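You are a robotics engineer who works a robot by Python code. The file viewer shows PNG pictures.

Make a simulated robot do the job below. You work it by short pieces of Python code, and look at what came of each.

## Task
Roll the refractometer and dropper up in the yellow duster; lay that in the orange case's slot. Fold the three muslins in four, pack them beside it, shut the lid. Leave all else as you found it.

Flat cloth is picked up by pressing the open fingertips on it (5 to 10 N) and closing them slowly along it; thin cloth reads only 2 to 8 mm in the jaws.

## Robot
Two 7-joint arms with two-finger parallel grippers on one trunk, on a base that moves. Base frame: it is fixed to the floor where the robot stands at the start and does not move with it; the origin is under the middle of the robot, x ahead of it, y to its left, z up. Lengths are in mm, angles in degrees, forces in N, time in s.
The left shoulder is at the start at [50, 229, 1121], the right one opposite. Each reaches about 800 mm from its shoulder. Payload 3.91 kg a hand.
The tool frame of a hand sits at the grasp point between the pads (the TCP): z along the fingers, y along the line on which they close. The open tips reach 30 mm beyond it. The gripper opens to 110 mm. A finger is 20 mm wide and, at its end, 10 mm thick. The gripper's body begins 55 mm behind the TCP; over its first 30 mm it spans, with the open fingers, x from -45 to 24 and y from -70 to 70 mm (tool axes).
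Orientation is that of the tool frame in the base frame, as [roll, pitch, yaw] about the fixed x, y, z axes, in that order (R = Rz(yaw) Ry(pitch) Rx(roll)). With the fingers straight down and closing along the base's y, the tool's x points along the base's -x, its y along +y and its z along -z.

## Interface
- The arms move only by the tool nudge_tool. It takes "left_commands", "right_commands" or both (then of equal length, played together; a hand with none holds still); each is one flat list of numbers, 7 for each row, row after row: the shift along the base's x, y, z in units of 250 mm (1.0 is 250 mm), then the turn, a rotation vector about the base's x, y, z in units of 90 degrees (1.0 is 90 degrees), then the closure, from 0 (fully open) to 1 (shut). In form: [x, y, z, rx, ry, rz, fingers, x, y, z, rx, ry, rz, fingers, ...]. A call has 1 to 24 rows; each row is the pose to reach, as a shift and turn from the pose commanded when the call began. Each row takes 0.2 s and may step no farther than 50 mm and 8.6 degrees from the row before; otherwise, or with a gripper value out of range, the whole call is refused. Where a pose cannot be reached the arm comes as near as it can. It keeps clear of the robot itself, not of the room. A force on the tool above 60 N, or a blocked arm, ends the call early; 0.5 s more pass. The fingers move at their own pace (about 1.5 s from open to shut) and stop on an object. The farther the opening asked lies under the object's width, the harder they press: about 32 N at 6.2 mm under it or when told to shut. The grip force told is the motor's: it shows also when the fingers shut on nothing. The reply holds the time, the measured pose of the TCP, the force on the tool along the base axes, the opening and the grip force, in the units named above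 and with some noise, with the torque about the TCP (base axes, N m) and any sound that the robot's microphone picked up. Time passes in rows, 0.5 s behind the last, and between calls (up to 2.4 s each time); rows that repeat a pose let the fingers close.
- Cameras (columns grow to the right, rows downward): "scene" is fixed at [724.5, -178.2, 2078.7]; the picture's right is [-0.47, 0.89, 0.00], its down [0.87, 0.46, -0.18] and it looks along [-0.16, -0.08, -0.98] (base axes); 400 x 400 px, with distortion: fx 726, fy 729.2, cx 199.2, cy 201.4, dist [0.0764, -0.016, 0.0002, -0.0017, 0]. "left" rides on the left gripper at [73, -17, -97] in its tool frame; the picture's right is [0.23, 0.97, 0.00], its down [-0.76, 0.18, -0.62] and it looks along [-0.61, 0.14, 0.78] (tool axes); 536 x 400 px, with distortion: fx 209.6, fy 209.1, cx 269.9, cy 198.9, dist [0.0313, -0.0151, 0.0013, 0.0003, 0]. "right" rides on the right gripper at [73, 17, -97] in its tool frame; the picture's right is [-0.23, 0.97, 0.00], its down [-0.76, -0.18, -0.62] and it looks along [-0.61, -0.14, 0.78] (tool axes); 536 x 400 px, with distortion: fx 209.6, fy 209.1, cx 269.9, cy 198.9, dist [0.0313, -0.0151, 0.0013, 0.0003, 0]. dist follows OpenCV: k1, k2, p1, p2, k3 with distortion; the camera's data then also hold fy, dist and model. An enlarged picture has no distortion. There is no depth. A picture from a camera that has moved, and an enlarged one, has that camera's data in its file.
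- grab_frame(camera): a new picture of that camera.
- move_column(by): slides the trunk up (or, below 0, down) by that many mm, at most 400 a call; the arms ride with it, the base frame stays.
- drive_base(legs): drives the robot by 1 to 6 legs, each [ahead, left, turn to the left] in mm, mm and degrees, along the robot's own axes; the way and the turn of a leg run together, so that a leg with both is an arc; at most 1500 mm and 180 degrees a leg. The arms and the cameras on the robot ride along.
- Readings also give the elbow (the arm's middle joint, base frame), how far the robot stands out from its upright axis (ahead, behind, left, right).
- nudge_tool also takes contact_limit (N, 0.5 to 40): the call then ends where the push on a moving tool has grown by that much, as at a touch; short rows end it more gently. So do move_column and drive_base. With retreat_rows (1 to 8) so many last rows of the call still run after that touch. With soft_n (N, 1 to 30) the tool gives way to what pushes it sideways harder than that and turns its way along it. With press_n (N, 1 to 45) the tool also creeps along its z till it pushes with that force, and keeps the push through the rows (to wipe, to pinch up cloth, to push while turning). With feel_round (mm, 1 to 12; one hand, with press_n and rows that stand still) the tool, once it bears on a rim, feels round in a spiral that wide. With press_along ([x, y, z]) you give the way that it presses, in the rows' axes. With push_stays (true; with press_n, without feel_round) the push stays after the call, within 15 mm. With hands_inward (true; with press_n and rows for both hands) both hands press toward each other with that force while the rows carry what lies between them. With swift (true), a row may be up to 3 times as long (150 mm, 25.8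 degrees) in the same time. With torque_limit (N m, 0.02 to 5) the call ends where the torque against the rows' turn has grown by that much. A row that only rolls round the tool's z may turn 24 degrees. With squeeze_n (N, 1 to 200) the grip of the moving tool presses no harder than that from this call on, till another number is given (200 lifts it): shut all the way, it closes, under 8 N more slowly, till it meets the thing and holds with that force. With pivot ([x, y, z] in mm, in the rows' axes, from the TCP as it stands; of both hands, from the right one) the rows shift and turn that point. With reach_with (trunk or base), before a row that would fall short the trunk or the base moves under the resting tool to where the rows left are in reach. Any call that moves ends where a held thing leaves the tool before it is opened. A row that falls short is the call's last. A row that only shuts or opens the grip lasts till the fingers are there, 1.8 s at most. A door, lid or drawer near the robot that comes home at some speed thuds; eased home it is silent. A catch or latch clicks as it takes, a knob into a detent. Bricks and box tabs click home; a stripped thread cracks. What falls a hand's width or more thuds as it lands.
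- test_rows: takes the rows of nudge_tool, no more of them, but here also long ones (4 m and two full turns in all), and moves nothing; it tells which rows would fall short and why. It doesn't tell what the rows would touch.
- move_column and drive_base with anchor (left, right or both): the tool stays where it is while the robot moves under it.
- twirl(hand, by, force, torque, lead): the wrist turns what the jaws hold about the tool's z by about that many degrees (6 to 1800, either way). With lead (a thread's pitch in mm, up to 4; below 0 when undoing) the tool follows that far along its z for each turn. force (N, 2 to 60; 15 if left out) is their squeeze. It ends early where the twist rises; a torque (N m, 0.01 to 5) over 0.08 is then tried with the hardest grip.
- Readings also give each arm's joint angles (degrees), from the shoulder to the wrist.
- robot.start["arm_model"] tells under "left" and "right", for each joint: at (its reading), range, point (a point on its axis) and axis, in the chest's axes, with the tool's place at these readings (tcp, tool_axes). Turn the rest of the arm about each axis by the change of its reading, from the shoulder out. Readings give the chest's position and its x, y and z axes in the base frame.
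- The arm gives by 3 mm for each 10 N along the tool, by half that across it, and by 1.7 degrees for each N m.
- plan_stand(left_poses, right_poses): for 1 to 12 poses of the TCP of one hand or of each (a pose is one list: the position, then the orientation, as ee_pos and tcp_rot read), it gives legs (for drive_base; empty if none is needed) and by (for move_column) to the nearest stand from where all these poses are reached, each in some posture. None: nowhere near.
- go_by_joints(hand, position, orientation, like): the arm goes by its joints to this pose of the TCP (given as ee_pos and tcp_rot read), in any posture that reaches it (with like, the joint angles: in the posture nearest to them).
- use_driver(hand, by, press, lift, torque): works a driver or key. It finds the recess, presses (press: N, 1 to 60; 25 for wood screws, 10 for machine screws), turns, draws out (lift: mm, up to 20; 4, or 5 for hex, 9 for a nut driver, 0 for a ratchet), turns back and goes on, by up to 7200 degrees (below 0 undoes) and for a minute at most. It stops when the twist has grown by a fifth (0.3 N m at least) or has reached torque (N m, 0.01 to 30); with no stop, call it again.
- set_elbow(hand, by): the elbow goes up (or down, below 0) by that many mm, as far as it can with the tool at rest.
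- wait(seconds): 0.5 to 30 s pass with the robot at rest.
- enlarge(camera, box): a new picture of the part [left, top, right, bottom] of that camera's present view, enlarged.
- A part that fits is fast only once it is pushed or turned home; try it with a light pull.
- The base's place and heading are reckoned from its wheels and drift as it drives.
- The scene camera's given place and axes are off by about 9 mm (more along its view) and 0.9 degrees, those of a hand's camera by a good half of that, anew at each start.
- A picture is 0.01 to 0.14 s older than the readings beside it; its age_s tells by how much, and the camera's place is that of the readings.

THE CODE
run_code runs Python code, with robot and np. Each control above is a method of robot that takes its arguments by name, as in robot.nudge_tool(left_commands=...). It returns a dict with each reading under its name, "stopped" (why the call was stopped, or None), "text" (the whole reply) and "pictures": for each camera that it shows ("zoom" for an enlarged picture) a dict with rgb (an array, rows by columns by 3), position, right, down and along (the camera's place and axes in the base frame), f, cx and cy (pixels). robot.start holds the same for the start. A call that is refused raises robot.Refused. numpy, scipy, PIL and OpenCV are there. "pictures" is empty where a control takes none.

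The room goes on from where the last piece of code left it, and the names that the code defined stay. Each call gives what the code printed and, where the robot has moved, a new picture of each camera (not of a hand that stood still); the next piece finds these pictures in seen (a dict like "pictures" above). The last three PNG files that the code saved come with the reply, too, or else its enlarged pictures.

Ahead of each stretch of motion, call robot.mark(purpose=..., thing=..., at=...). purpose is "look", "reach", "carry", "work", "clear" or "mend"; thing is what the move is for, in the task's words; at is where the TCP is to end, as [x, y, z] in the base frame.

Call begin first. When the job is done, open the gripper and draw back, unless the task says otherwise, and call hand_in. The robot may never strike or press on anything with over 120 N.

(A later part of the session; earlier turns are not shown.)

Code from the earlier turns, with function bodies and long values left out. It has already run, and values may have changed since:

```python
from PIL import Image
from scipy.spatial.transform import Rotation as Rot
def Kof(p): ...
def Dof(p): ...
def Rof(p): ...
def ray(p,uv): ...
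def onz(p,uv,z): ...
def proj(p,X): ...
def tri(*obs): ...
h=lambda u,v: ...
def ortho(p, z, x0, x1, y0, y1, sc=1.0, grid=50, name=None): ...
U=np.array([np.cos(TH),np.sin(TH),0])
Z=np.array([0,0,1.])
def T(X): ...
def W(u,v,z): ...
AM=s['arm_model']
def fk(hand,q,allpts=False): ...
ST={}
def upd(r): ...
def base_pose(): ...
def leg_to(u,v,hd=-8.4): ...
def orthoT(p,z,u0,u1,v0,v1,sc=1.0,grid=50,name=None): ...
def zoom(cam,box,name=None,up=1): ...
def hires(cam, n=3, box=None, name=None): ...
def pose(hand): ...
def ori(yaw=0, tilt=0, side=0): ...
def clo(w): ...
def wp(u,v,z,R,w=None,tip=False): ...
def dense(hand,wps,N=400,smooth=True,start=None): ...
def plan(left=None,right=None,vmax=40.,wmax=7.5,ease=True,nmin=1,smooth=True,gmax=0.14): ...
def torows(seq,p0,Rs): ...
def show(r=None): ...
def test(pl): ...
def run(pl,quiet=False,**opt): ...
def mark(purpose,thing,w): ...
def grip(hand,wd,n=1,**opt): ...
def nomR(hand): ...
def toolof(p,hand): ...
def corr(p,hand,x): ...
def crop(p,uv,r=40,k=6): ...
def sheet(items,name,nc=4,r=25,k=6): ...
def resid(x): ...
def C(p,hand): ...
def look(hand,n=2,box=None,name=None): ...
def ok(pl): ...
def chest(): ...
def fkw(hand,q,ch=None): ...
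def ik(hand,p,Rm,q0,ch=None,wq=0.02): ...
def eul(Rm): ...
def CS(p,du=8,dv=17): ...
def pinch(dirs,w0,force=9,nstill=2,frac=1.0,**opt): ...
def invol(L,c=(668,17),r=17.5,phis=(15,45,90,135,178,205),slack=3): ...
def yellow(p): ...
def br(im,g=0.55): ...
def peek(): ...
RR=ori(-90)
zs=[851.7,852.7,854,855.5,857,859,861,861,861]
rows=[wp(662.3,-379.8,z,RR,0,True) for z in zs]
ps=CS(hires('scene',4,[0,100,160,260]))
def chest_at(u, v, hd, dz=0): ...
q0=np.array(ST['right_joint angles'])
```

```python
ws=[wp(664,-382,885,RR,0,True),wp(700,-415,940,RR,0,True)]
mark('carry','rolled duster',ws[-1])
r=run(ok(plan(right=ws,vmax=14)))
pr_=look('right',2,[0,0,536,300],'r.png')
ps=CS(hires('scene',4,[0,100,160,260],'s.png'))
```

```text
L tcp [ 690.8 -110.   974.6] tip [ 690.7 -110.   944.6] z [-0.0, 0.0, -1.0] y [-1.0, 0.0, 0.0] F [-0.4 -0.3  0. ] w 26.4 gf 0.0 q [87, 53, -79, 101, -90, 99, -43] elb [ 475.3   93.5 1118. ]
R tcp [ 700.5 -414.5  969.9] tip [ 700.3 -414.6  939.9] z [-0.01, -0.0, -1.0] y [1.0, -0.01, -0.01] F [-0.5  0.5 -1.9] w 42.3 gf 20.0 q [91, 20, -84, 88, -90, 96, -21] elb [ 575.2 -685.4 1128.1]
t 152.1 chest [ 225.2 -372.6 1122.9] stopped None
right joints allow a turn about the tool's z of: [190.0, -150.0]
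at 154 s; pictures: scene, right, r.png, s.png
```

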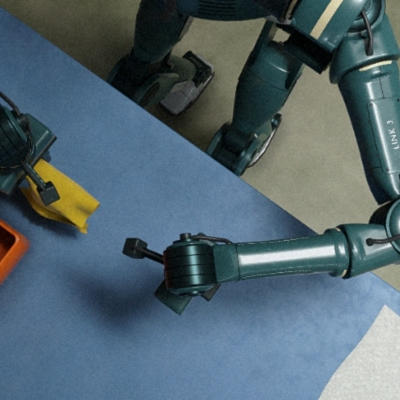

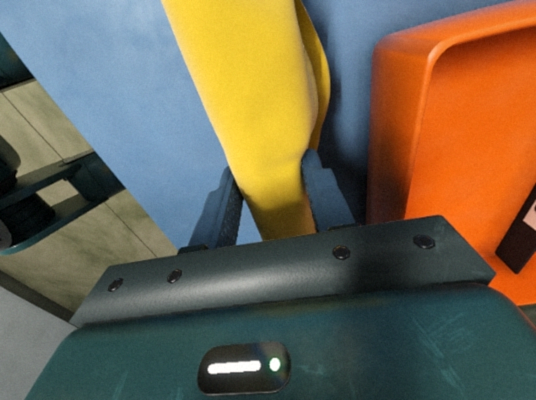

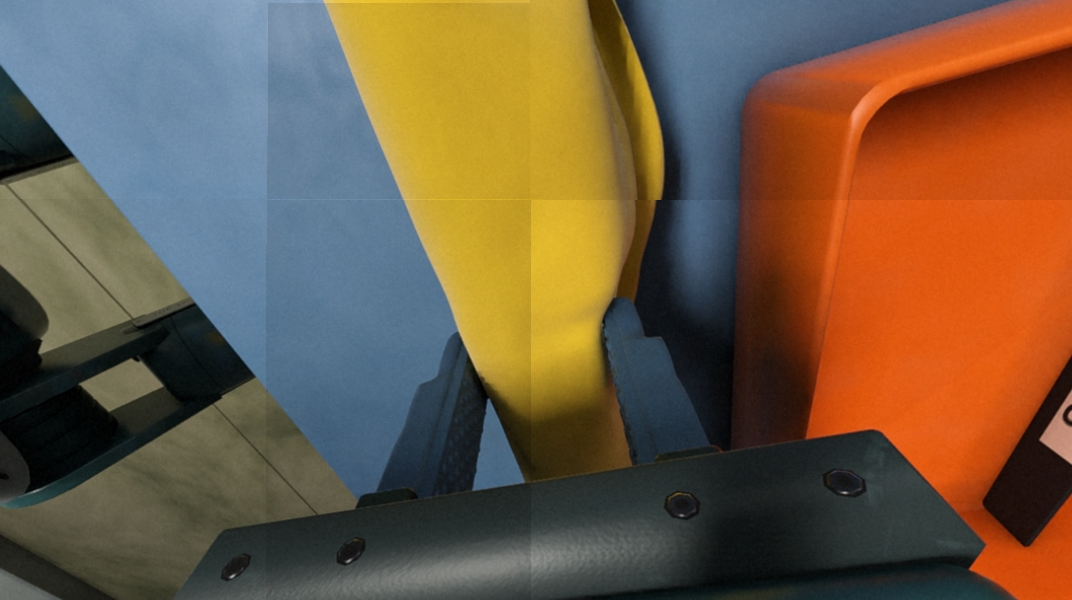

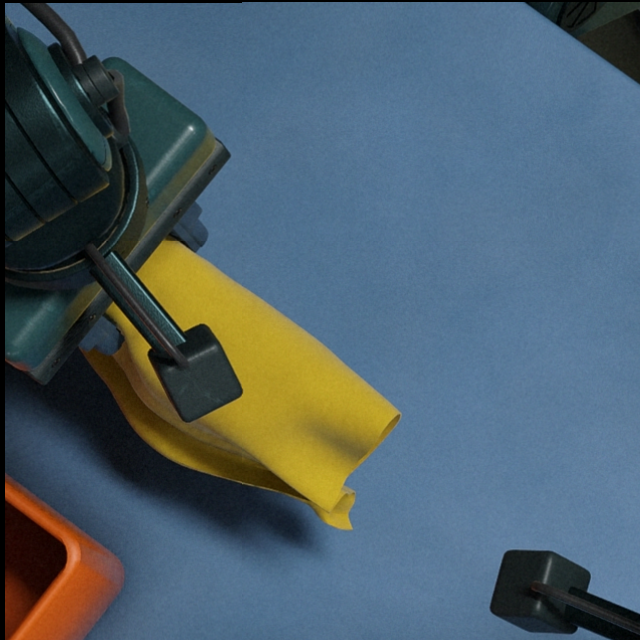

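```python
z1=CS(zoom('scene',[15,165,100,250]))
Image.fromarray(br(z1['rgb'],0.6)).resize((1000,1000),Image.LANCZOS).save('a.png')
z2=C(zoom('right',[250,0,390,180]),'right')
Image.fromarray(br(z2['rgb'],0.8)).resize((z2['rgb'].shape[1]*2,z2['rgb'].shape[0]*2),Image.LANCZOS).save('b.png')
orthoT(CS(hires('scene',6,[0,140,130,260])),915,640,790,-480,-260,5,10,'c.png');
print(z1['rgb'].shape,z2['rgb'].shape)
```

```text
(400, 400, 3) (396, 536, 3)
at 155 s; pictures: a.png, b.png, c.png
```

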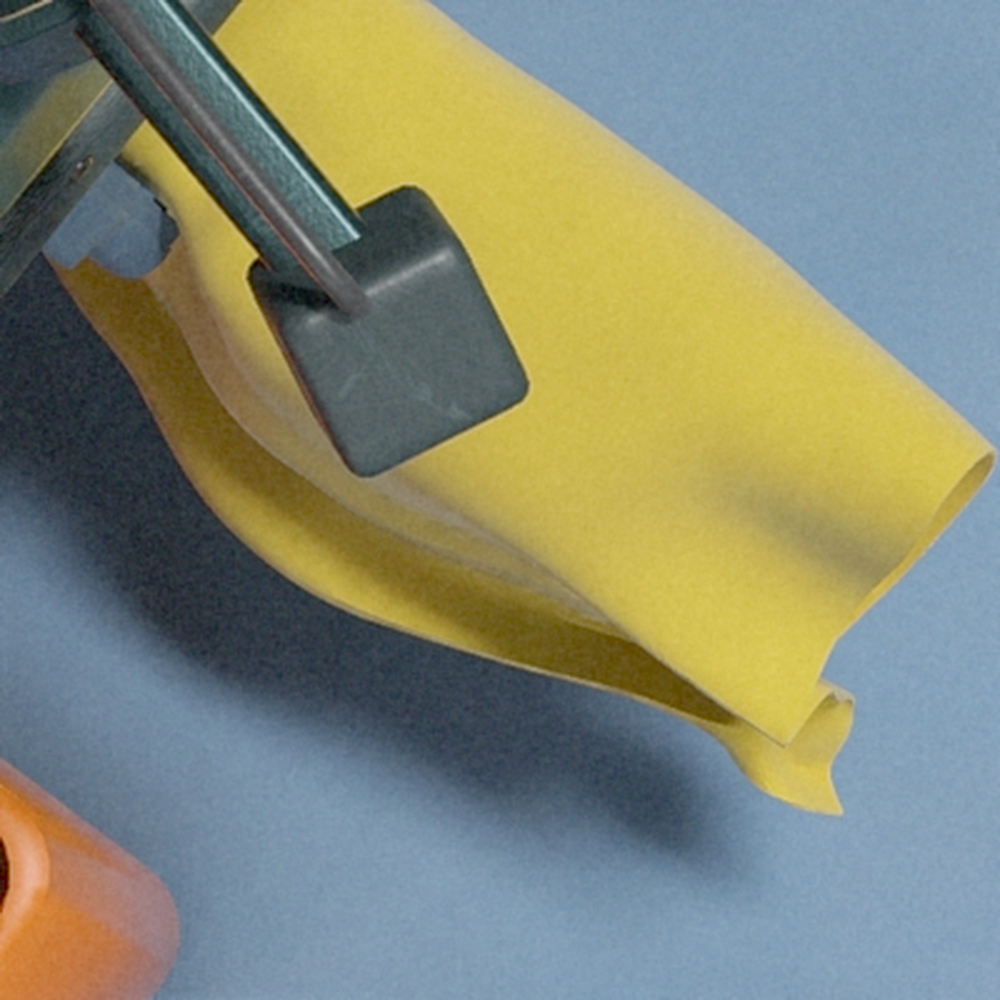

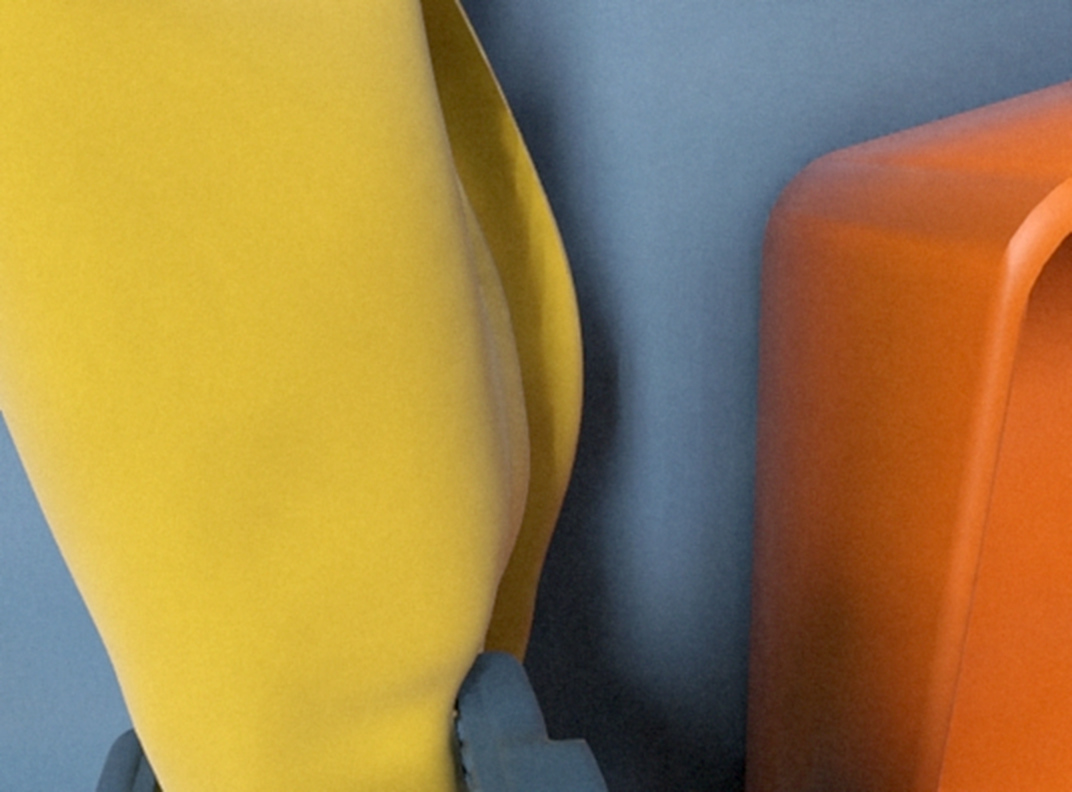

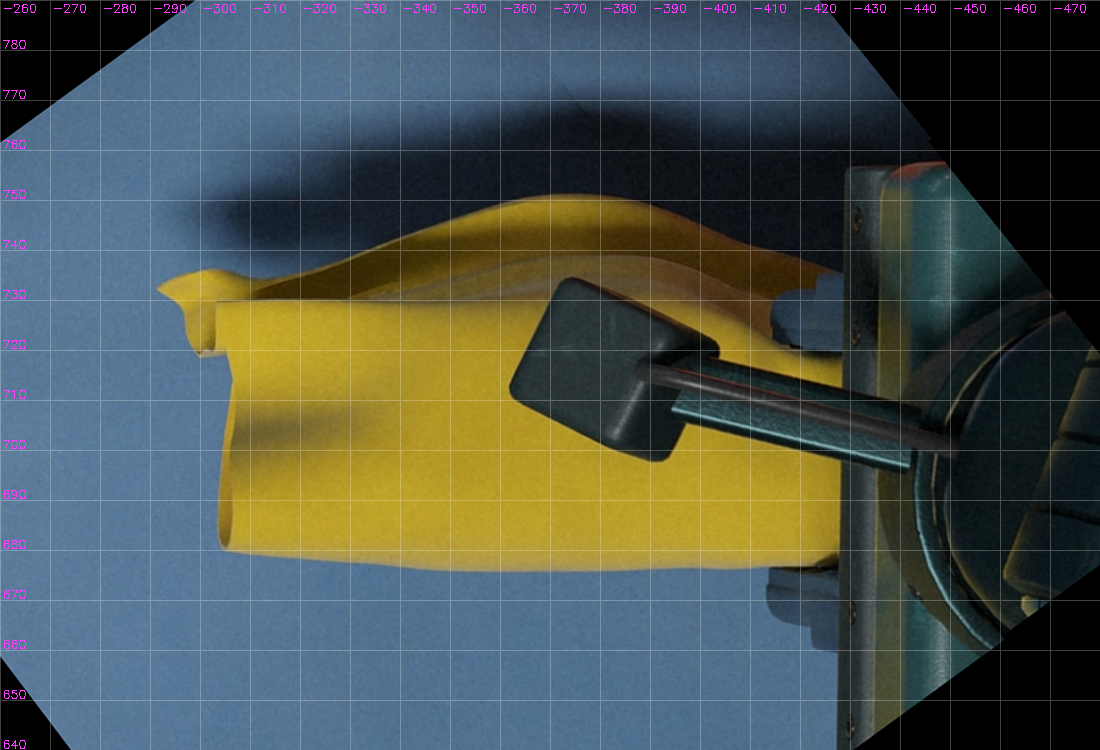

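```python
ws=[wp(696,-398,905,RR,0,True),wp(682,-384,878,RR,0,True),wp(664,-376,857,RR,0,True),wp(662,-375,851.5,RR,0,True)]
mark('mend','rolled duster',ws[-1])
pl=ok(plan(right=ws,vmax=15))
e=pl['right'][-1]
pl['right']+=[(e[0],e[1],clo(46)),(e[0],e[1],clo(56)),(e[0],e[1],clo(56))]
r=run(pl,quiet=True)
print(T(pose('right')[0]),T(ST['right_force']),ST['right_gripper_width'],r['stopped'])
pr_=look('right',2,[0,0,536,300],'r.png')
```

```text
[ 662.1 -375.2  881.2] [-0.4  0.  -0.2] 56.1 None
at 158 s; pictures: scene, right, r.png
```

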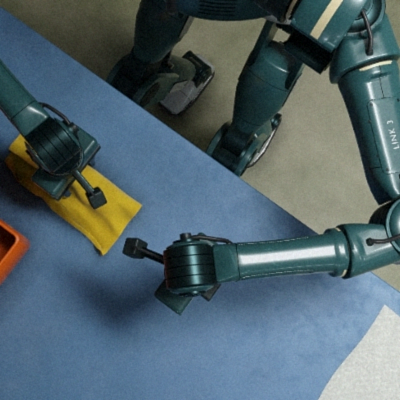

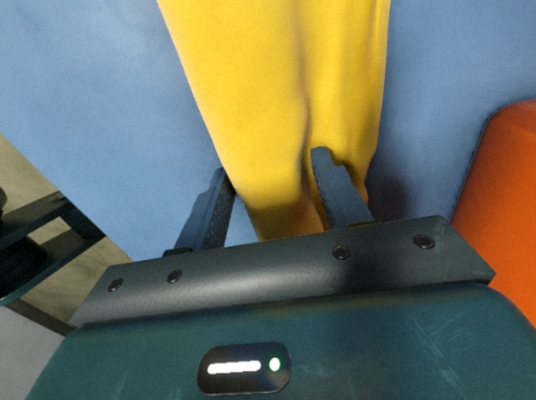

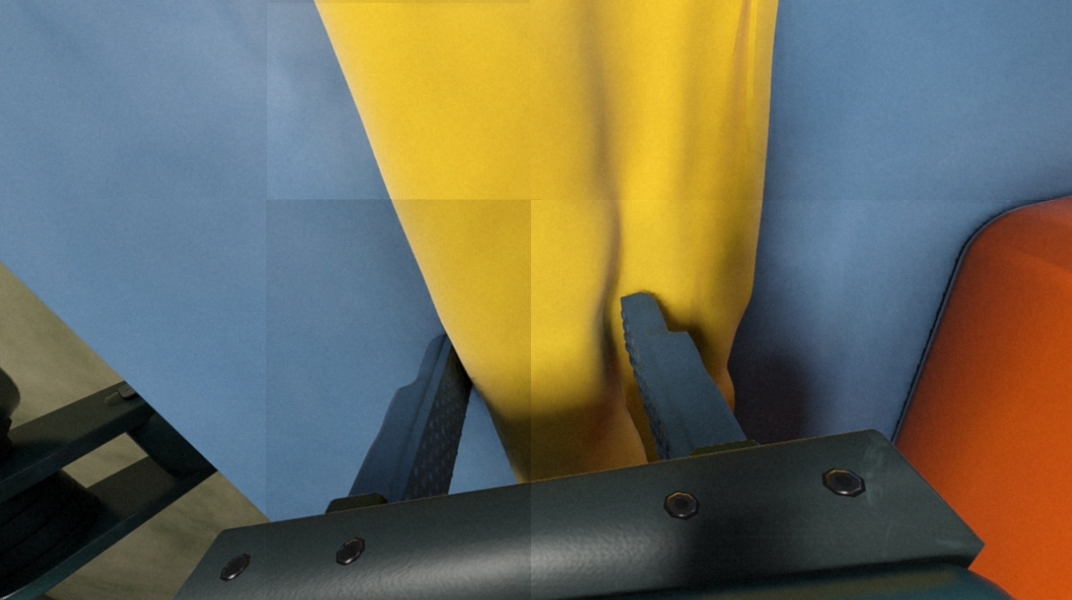

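```python
show()
RL=ori(90);RR=ori(-90)
Rw=[wp(663,-375,890,RR,56,True),wp(690,-420,903,RR,42,True),wp(722,-472,892,RR,28,True)]
Lw=[wp(696,-125,938,RL,28,True),wp(712,-195,915,RL,28,True),wp(730,-266,893,RL,28,True)]
pl=ok(plan(left=Lw,right=Rw,vmax=30))
print([round(float(T(a[0])[1]-T(b[0])[1])) for a,b in zip(pl['left'],pl['right'])])
mark('mend','yellow duster',Rw[-1])
r=run(pl)
pl_=look('left',2,[0,0,536,300],'l.png'); pr_=look('right',2,[0,0,536,300],'r.png')
a=orthoT(pl_,853,600,800,-520,-220,3,20); b=orthoT(pr_,853,600,800,-520,-220,3,20)
Image.fromarray(br(np.vstack([a,b]),0.7)).save('a.png')
```

```text
L tcp [ 690.7 -110.   974.7] tip [ 690.6 -110.   944.7] z [-0.0, 0.0, -1.0] y [-1.0, 0.0, 0.0] F [-0.3 -0.2  0.2] w 26.4 gf 0.1 q [87, 53, -79, 101, -90, 99, -43] elb [ 475.3   93.5 1118. ]
R tcp [ 662.1 -375.2  881.2] tip [ 662.3 -375.1  851.2] z [0.01, 0.0, -1.0] y [1.0, 0.0, 0.01] F [-0.4  0.  -0.2] w 56.1 gf 0.1 q [82, 16, -90, 93, -98, 88, -12] elb [ 577.3 -664.9 1081.8]
t 158.0 chest [ 225.1 -372.6 1122.9] stopped None
[262, 249, 237, 230, 223, 215, 209, 206]
L tcp [ 730.4 -266.1  922.9] tip [ 730.3 -266.   892.9] z [-0.0, 0.0, -1.0] y [-1.0, 0.0, 0.0] F [-0.3  0.2  0.1] w 26.4 gf 0.1 q [85, 27, -84, 86, -94, 93, -31] elb [ 559.   -20.6 1099. ]
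R tcp [ 721.7 -472.4  922.2] tip [ 721.7 -472.7  892.2] z [-0.0, -0.01, -1.0] y [1.0, -0.0, -0.0] F [-0.3  0.6  0. ] w 27.3 gf 0.0 q [87, 27, -88, 89, -93, 91, -29] elb [ 561.  -724.7 1108. ]
t 160.2 chest [ 225.1 -372.7 1120.8] stopped None
left joints allow a turn about the tool's z of: [140.0, -200.0]
right joints allow a turn about the tool's z of: [200.0, -140.0]
at 160 s; pictures: scene, right, left, l.png, r.png, a.png
```

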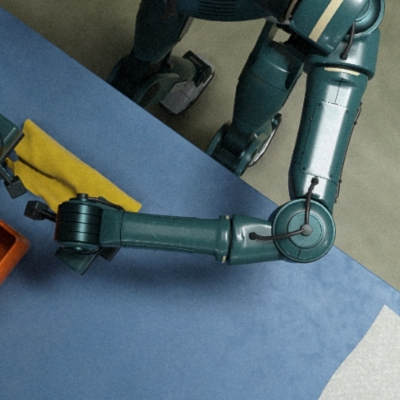

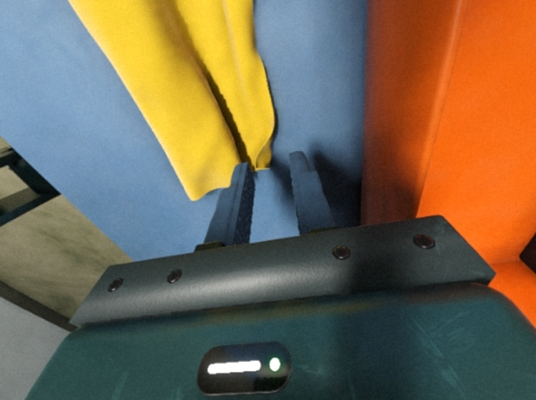

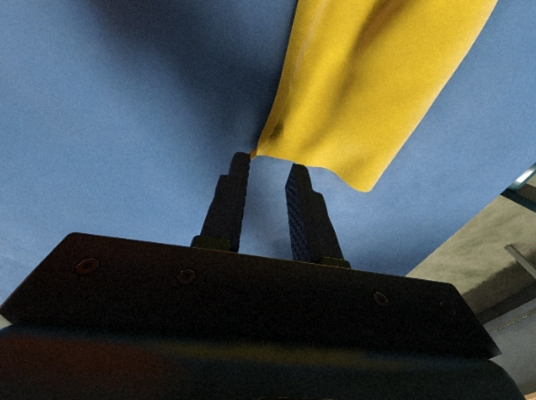

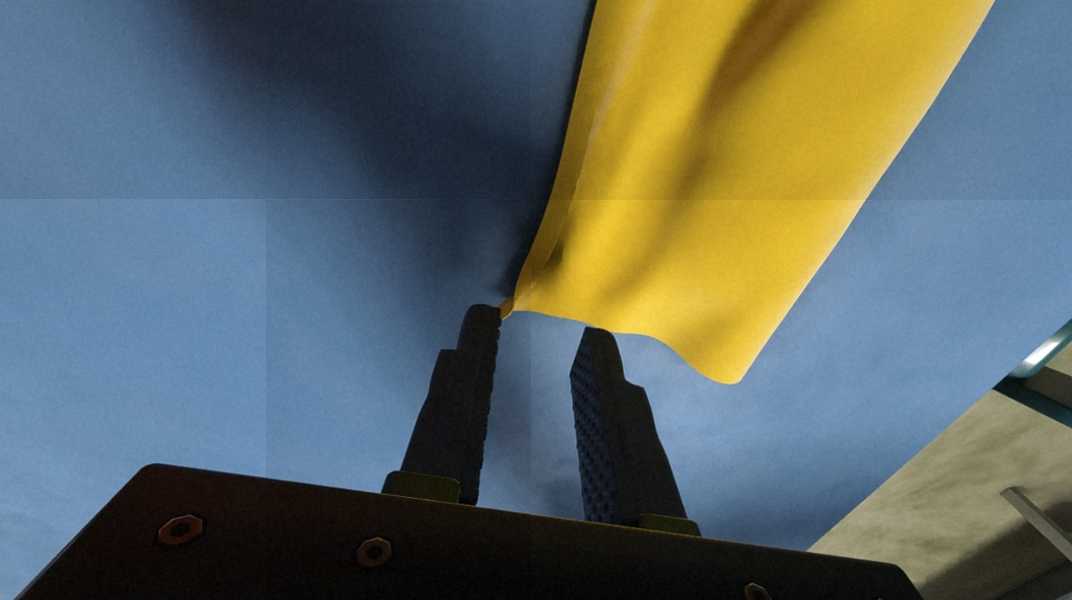

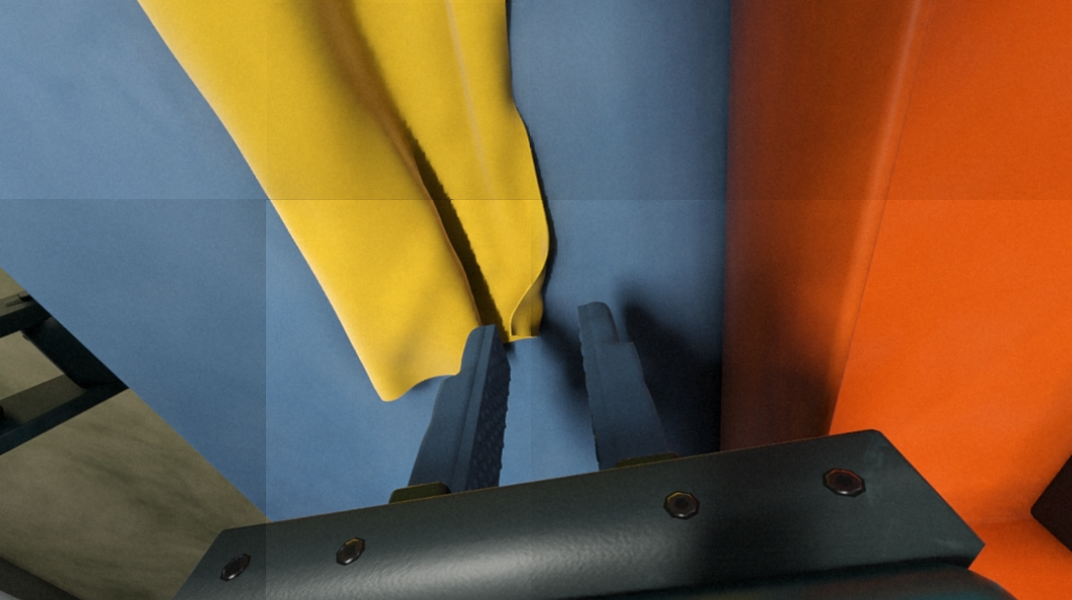

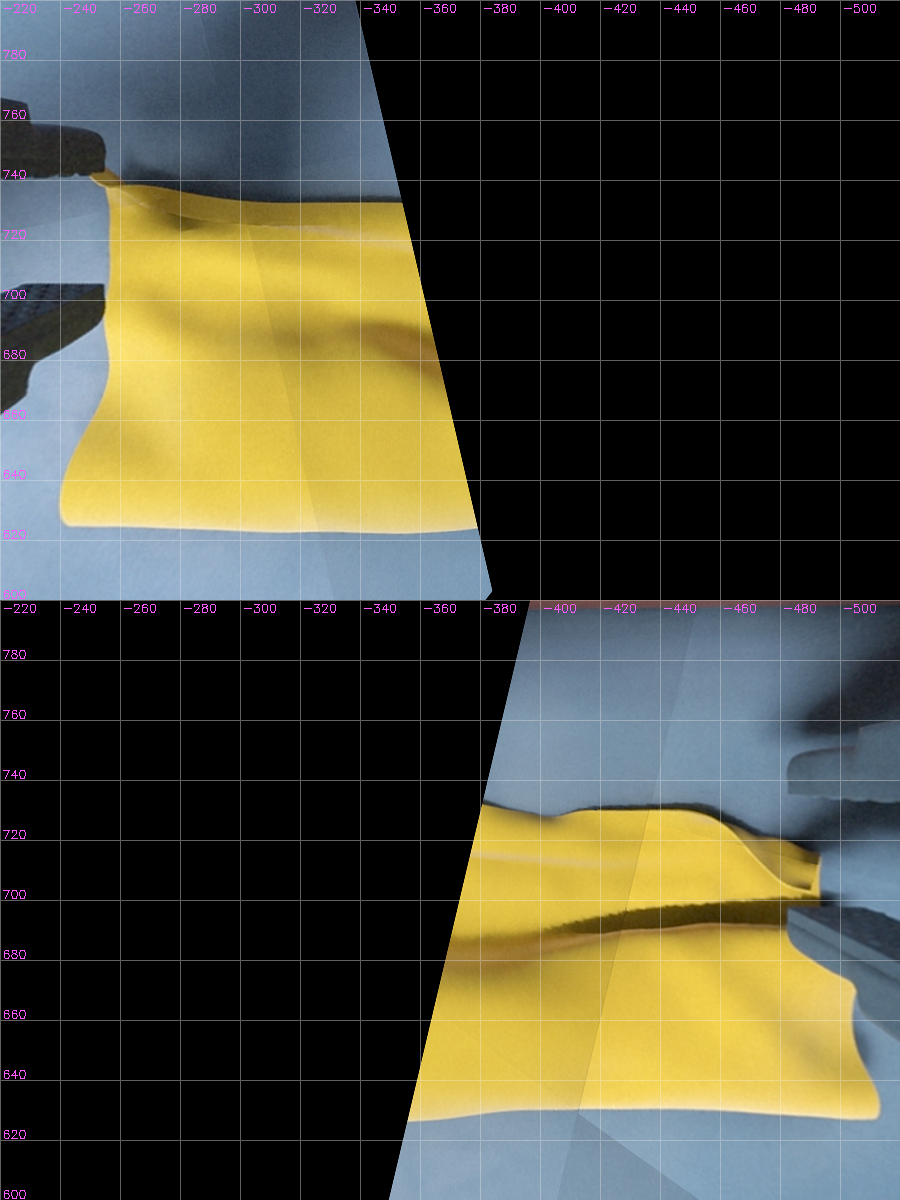

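```python
Lw=[wp(732,-269,870,RL,None,True),wp(732,-269,850.3,RL,None,True)]
Rw=[wp(717,-473,869,RR,None,True),wp(716.5,-473,849.3,RR,None,True)]
pl=ok(plan(left=Lw,right=Rw,vmax=16))
for k,du in(('left',-3),('right',-1)):
    e=pl[k][-1]
    pl[k]+=[(e[0]+U*du*f,e[1],clo(w)) for f,w in((0.3,18),(0.7,10),(1,0),(1,0))]
mark('mend','yellow duster',pl['right'][-1])
r=run(pl,squeeze_n=200)
peek();
```

```text
L tcp [ 729.  -269.2  880.8] tip [ 729.2 -269.   850.8] z [0.01, 0.01, -1.0] y [-1.0, -0.01, -0.01] F [-0.3 -0.6  0.4] w 6.0 gf 7.3 q [81, 26, -87, 86, -98, 89, -30] elb [ 557.4  -22.8 1079.2]
R tcp [ 715.6 -472.6  879.5] tip [ 715.6 -472.5  849.5] z [-0.0, 0.0, -1.0] y [1.0, 0.0, 0.0] F [-0.1  0.4  0.5] w 5.1 gf 4.3 q [83, 28, -90, 90, -96, 87, -28] elb [ 557.4 -728.2 1087. ]
t 171.9 chest [ 225.1 -372.7 1120.8] stopped None
left joints allow a turn about the tool's z of: [140.0, -200.0]
right joints allow a turn about the tool's z of: [200.0, -140.0]
at 172 s; pictures: scene, right, left, a.png
```

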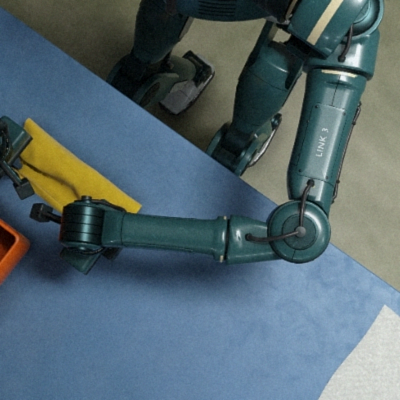

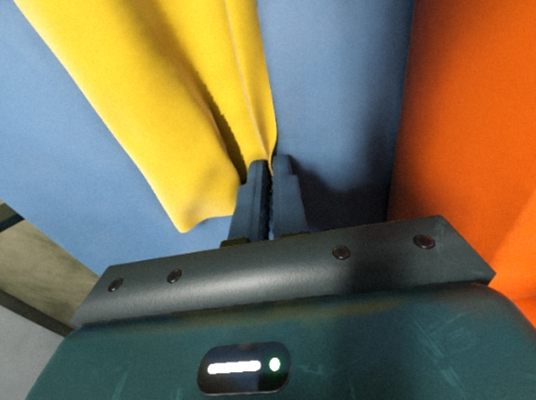

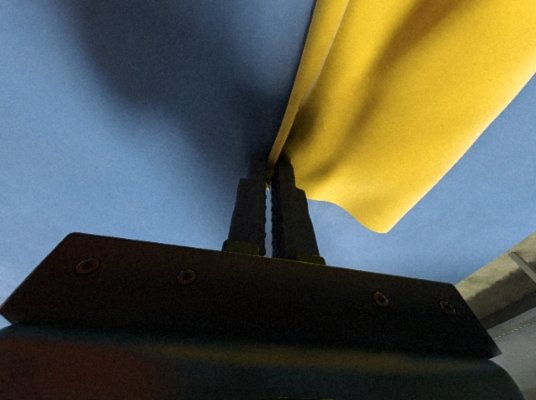

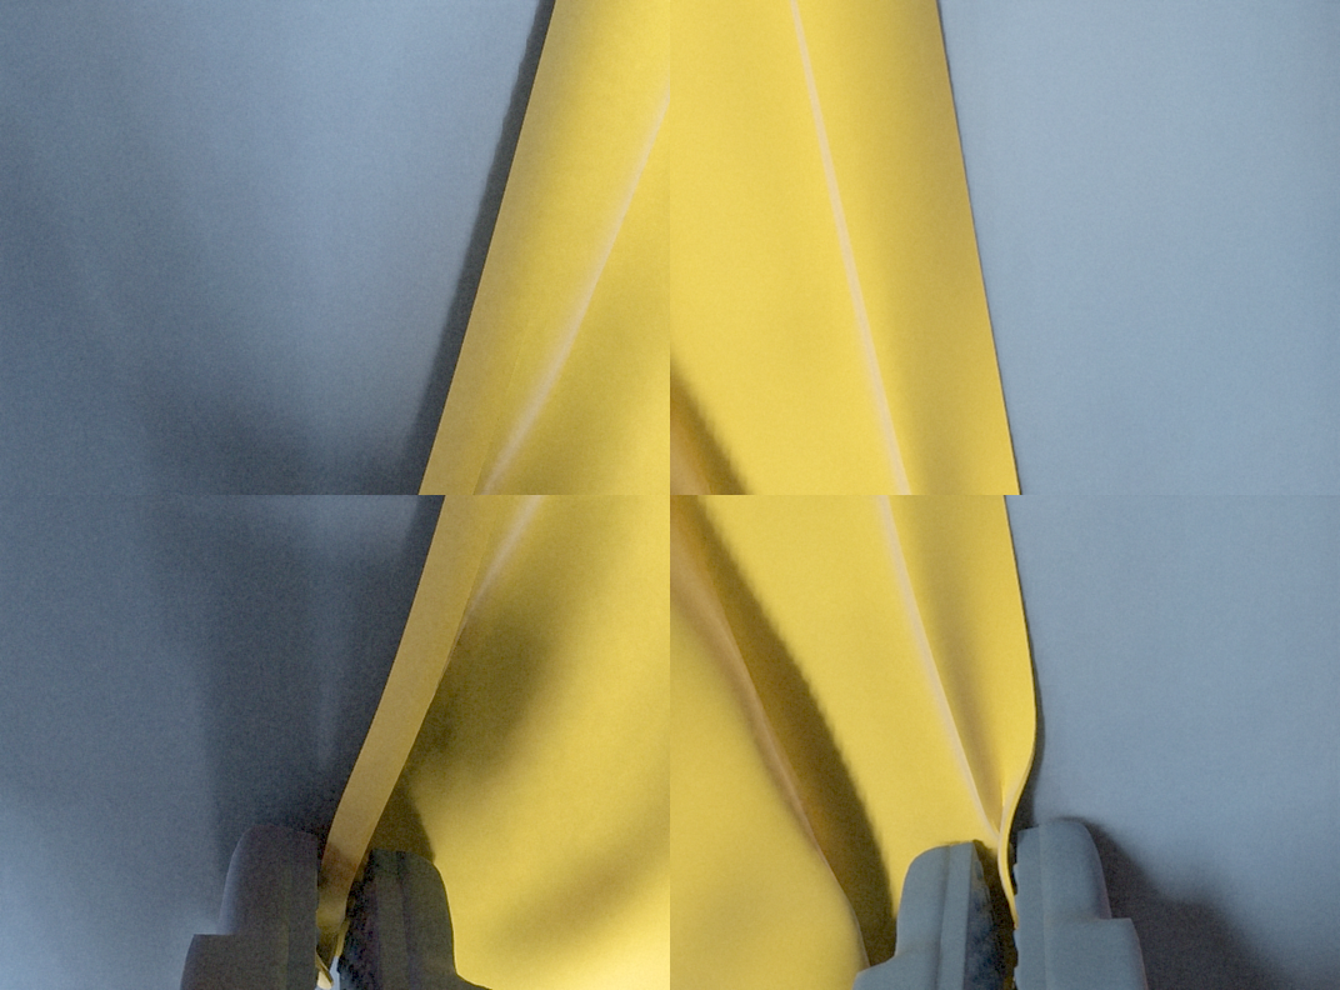

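```python
aL=[(731,22)]+invol(130,c=(661,16.5),r=17,phis=(160,130,90,55,25,8))+[(661-130+4,5)]
aR=[(718,22)]+invol(120,c=(659,16.5),r=17,phis=(160,130,90,55,25,8))+[(659-120+4,5)]
print(np.round(aL).tolist(),np.round(aR).tolist())
Lw=[wp(u,-269.2,849+h,RL,None,True) for u,h in aL]
Rw=[wp(u,-472.6,848+h,RR,None,True) for u,h in aR]
pl=ok(plan(left=Lw,right=Rw,vmax=22))
print(len(pl['left']))
mark('mend','yellow duster',Rw[-1])
r=run(pl)
pl_=look('left',2,[0,0,536,300],'l.png'); pr_=look('right',2,[0,0,536,300],'r.png')
ps=CS(hires('scene',4,[0,70,200,260])); orthoT(ps,855,500,760,-520,-220,3,20,'b.png');
```

```text
[[731.0, 22.0], [730.0, 60.0], [705.0, 95.0], [644.0, 117.0], [584.0, 97.0], [545.0, 52.0], [535.0, 17.0], [535.0, 5.0]] [[718.0, 22.0], [719.0, 56.0], [696.0, 88.0], [642.0, 107.0], [587.0, 89.0], [553.0, 47.0], [543.0, 16.0], [543.0, 5.0]]
17
L tcp [ 533.9 -269.1  883.5] tip [ 533.9 -269.2  853.5] z [-0.0, -0.0, -1.0] y [-1.0, 0.0, 0.0] F [-0.3 -0.1  0.5] w 6.0 gf 7.3 q [78, 38, -89, 130, -101, 91, 2] elb [ 525.    31.9 1069.1]
R tcp [ 542.3 -472.5  882.5] tip [ 542.3 -472.4  852.5] z [-0.0, 0.0, -1.0] y [1.0, 0.0, -0.0] F [-0.3  0.1  0.3] w 1.8 gf 32.1 q [82, 38, -93, 129, -100, 88, 2] elb [ 531.6 -773.7 1086. ]
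t 175.8 chest [ 225.2 -372.9 1122.5] stopped None
left joints allow a turn about the tool's z of: [170.0, -170.0]
right joints allow a turn about the tool's z of: [170.0, -170.0]
at 176 s; pictures: scene, right, left, l.png, r.png, b.png
```

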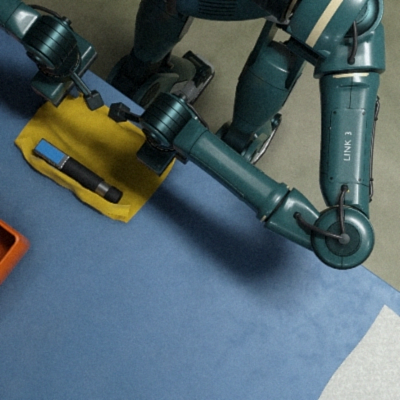

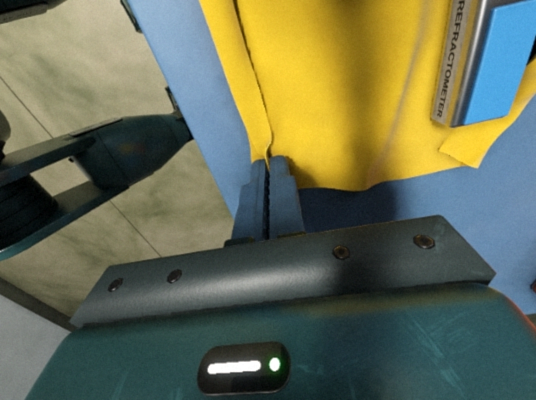

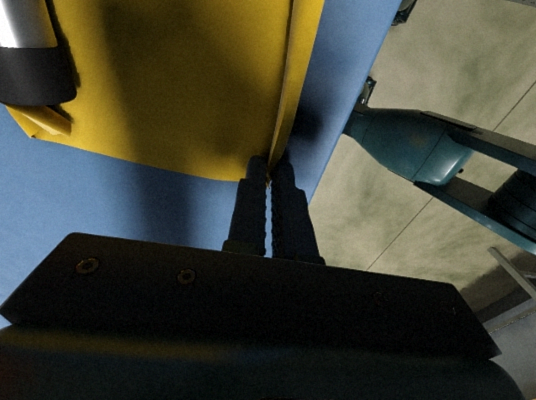

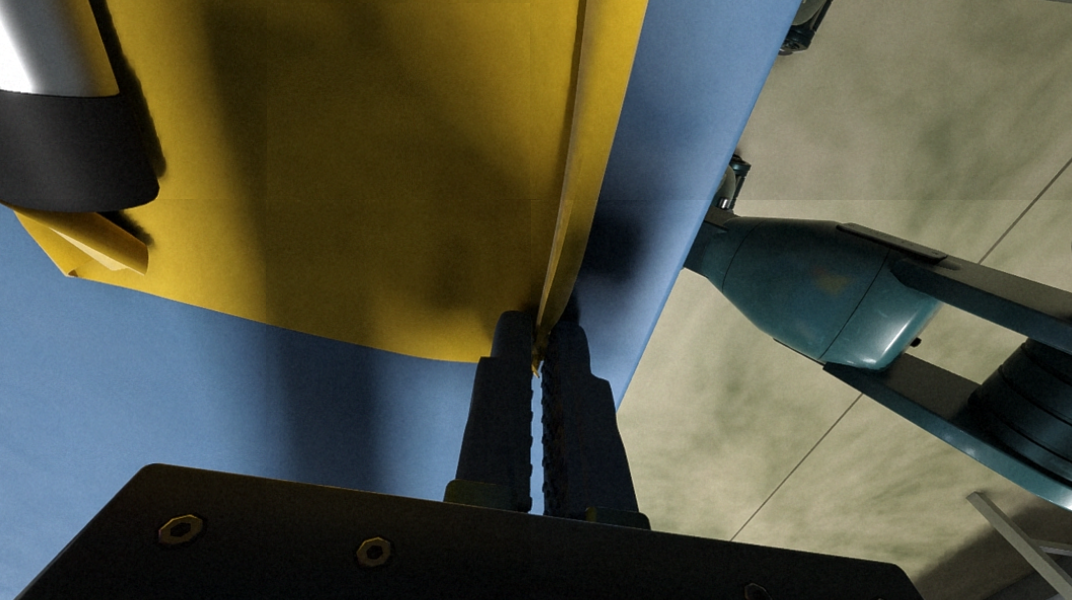

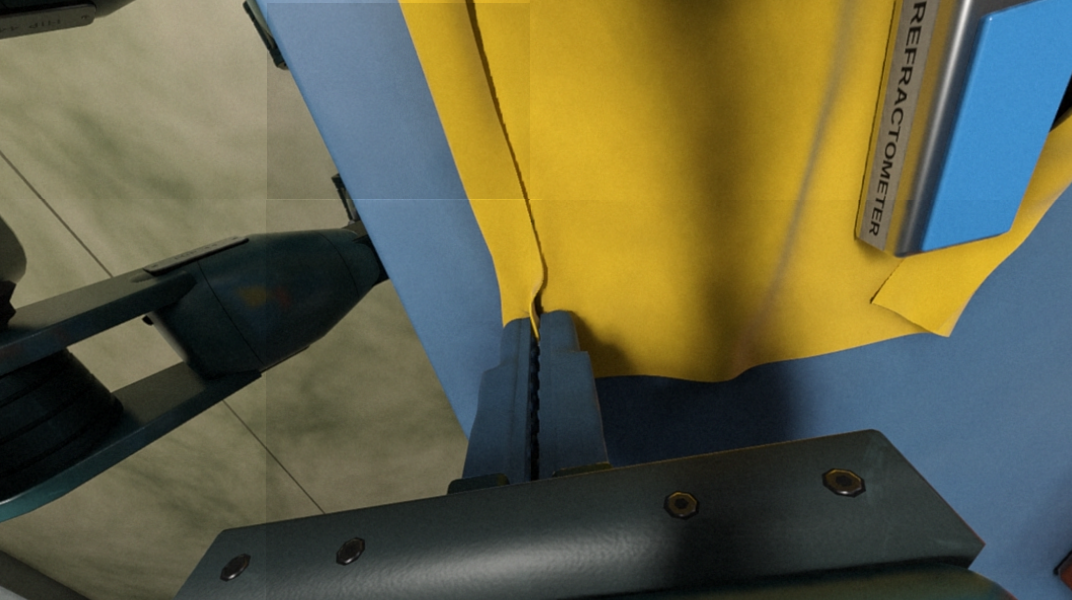

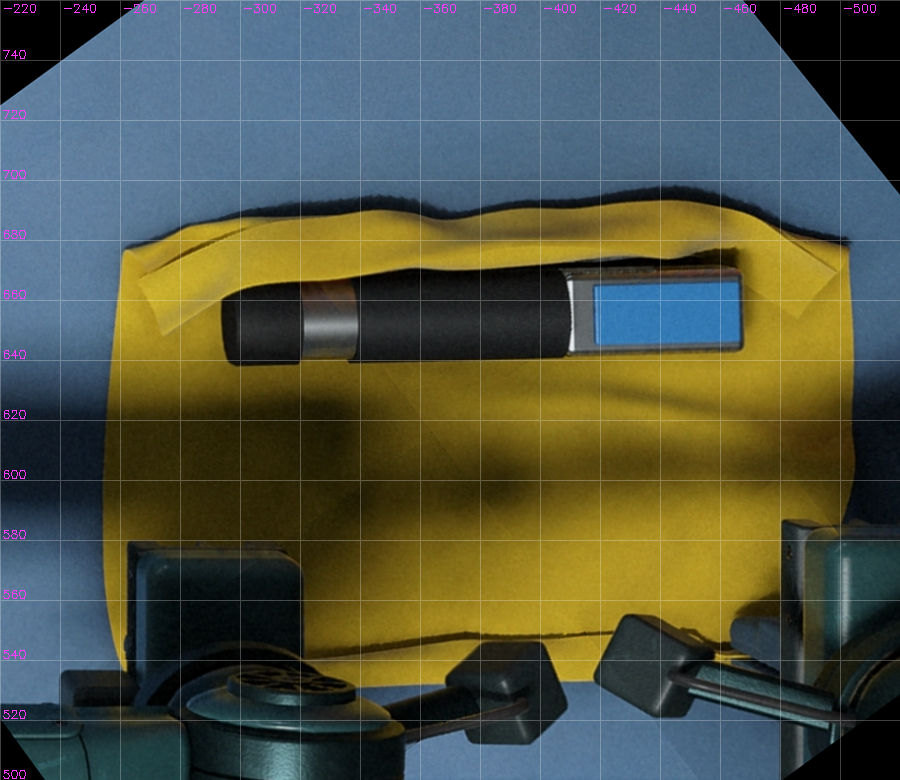

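```python
ps=CS(hires('scene',6,[10,100,170,240])); orthoT(ps,856,630,710,-510,-245,5,10,'b.png')
p0=robot.start['pictures']['scene']
orthoT(CS(p0),850,480,850,-600,-150,2,50,'c.png')
a=C(zoom('left',[0,70,100,145]),'left'); b=C(zoom('right',[425,100,525,175]),'right')
Image.fromarray(br(np.hstack([a['rgb'],b['rgb']]))).resize((1400,522)).save('a.png')
```

```text
at 176 s; pictures: b.png, c.png, a.png
```

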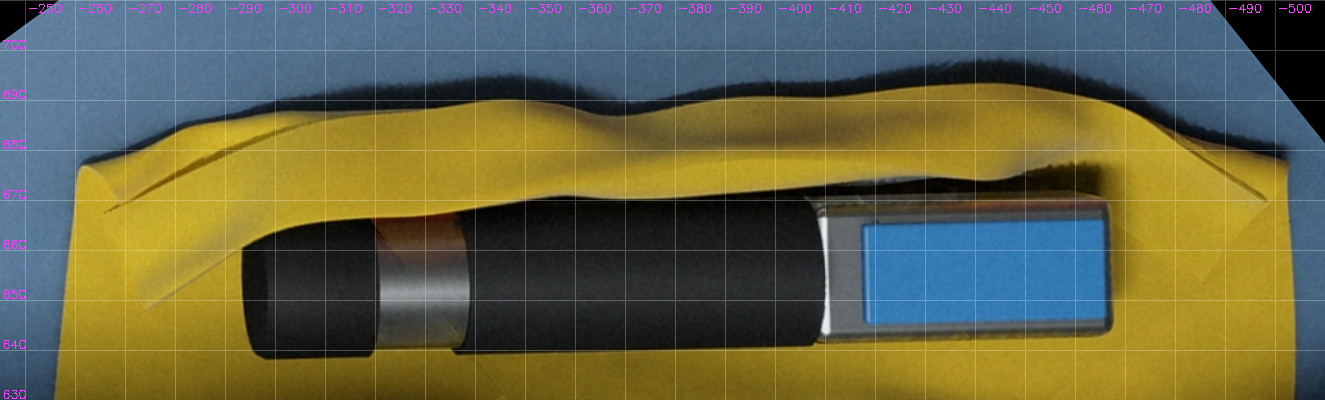

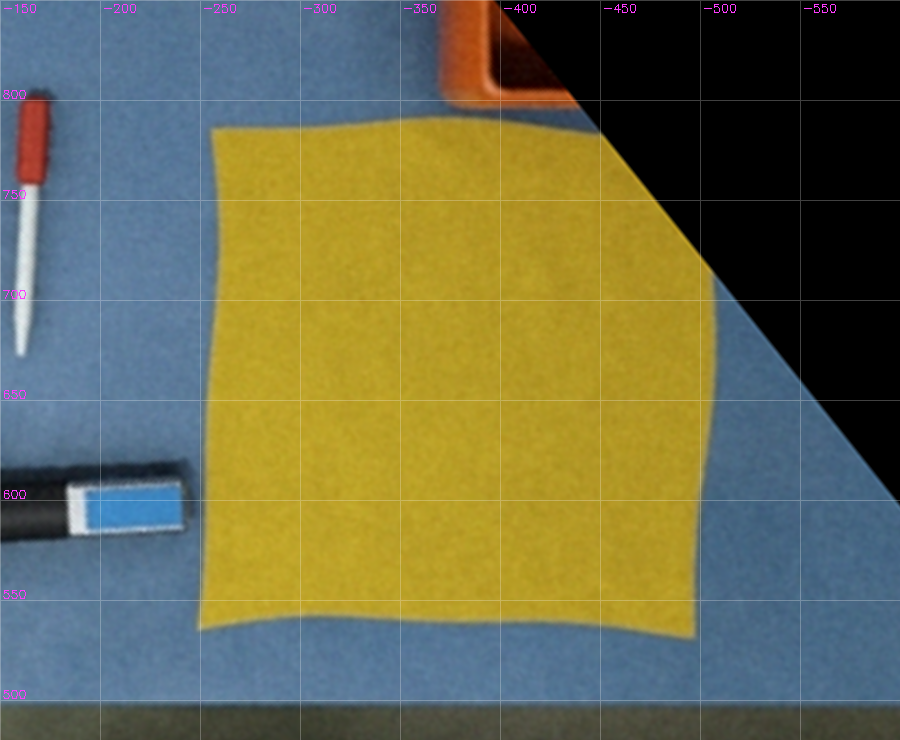

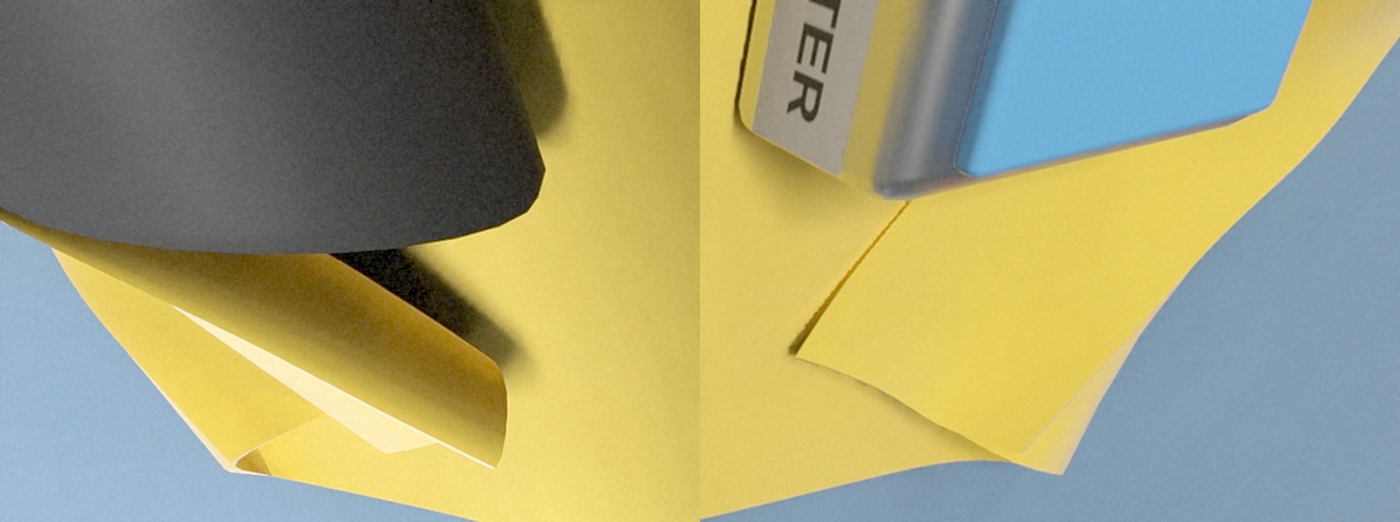

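```python
pL=T(pose('left')[0]);pR=T(pose('right')[0])
Lw=[wp(534,-269.2,854,RL,22,True),wp(534,-269.2,875,RL,26,True),wp(590,-272,900,RL,28,True),wp(660,-275,889,RL,28,True)]
Rw=[wp(542.3,-472.5,853,RR,22,True),wp(542.3,-472.5,874,RR,26,True),wp(595,-476,899,RR,28,True),wp(664,-481,888,RR,28,True)]
pl=ok(plan(left=Lw,right=Rw,vmax=26,gmax=0.1))
mark('mend','yellow duster',Rw[-1])
r=run(pl)
pl_=look('left',3,[130,0,420,220],'l.png'); pr_=look('right',3,[130,0,420,220],'r.png')
a=orthoT(pl_,853,620,720,-330,-240,6,10); b=orthoT(pr_,853,620,720,-520,-430,6,10)
Image.fromarray(br(np.hstack([a,b]),0.7)).save('a.png')
```

```text
L tcp [ 660.8 -274.7  918.8] tip [ 660.8 -274.9  888.8] z [-0.0, -0.01, -1.0] y [-1.0, 0.0, 0.0] F [-0.4 -0.1  0.1] w 27.0 gf 0.0 q [83, 32, -84, 104, -95, 94, -19] elb [ 546.3    3.7 1090.9]
R tcp [ 665.  -481.   918.4] tip [ 665.1 -481.2  888.4] z [0.0, -0.01, -1.0] y [1.0, 0.0, 0.0] F [-0.5 -0.2  0. ] w 26.4 gf 0.1 q [86, 34, -88, 104, -93, 91, -20] elb [ 545.3 -755.4 1105.1]
t 178.2 chest [ 225.3 -372.8 1122.5] stopped None
left joints allow a turn about the tool's z of: [150.0, -190.0]
right joints allow a turn about the tool's z of: [190.0, -150.0]
at 178 s; pictures: scene, right, left, l.png, r.png, a.png
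```

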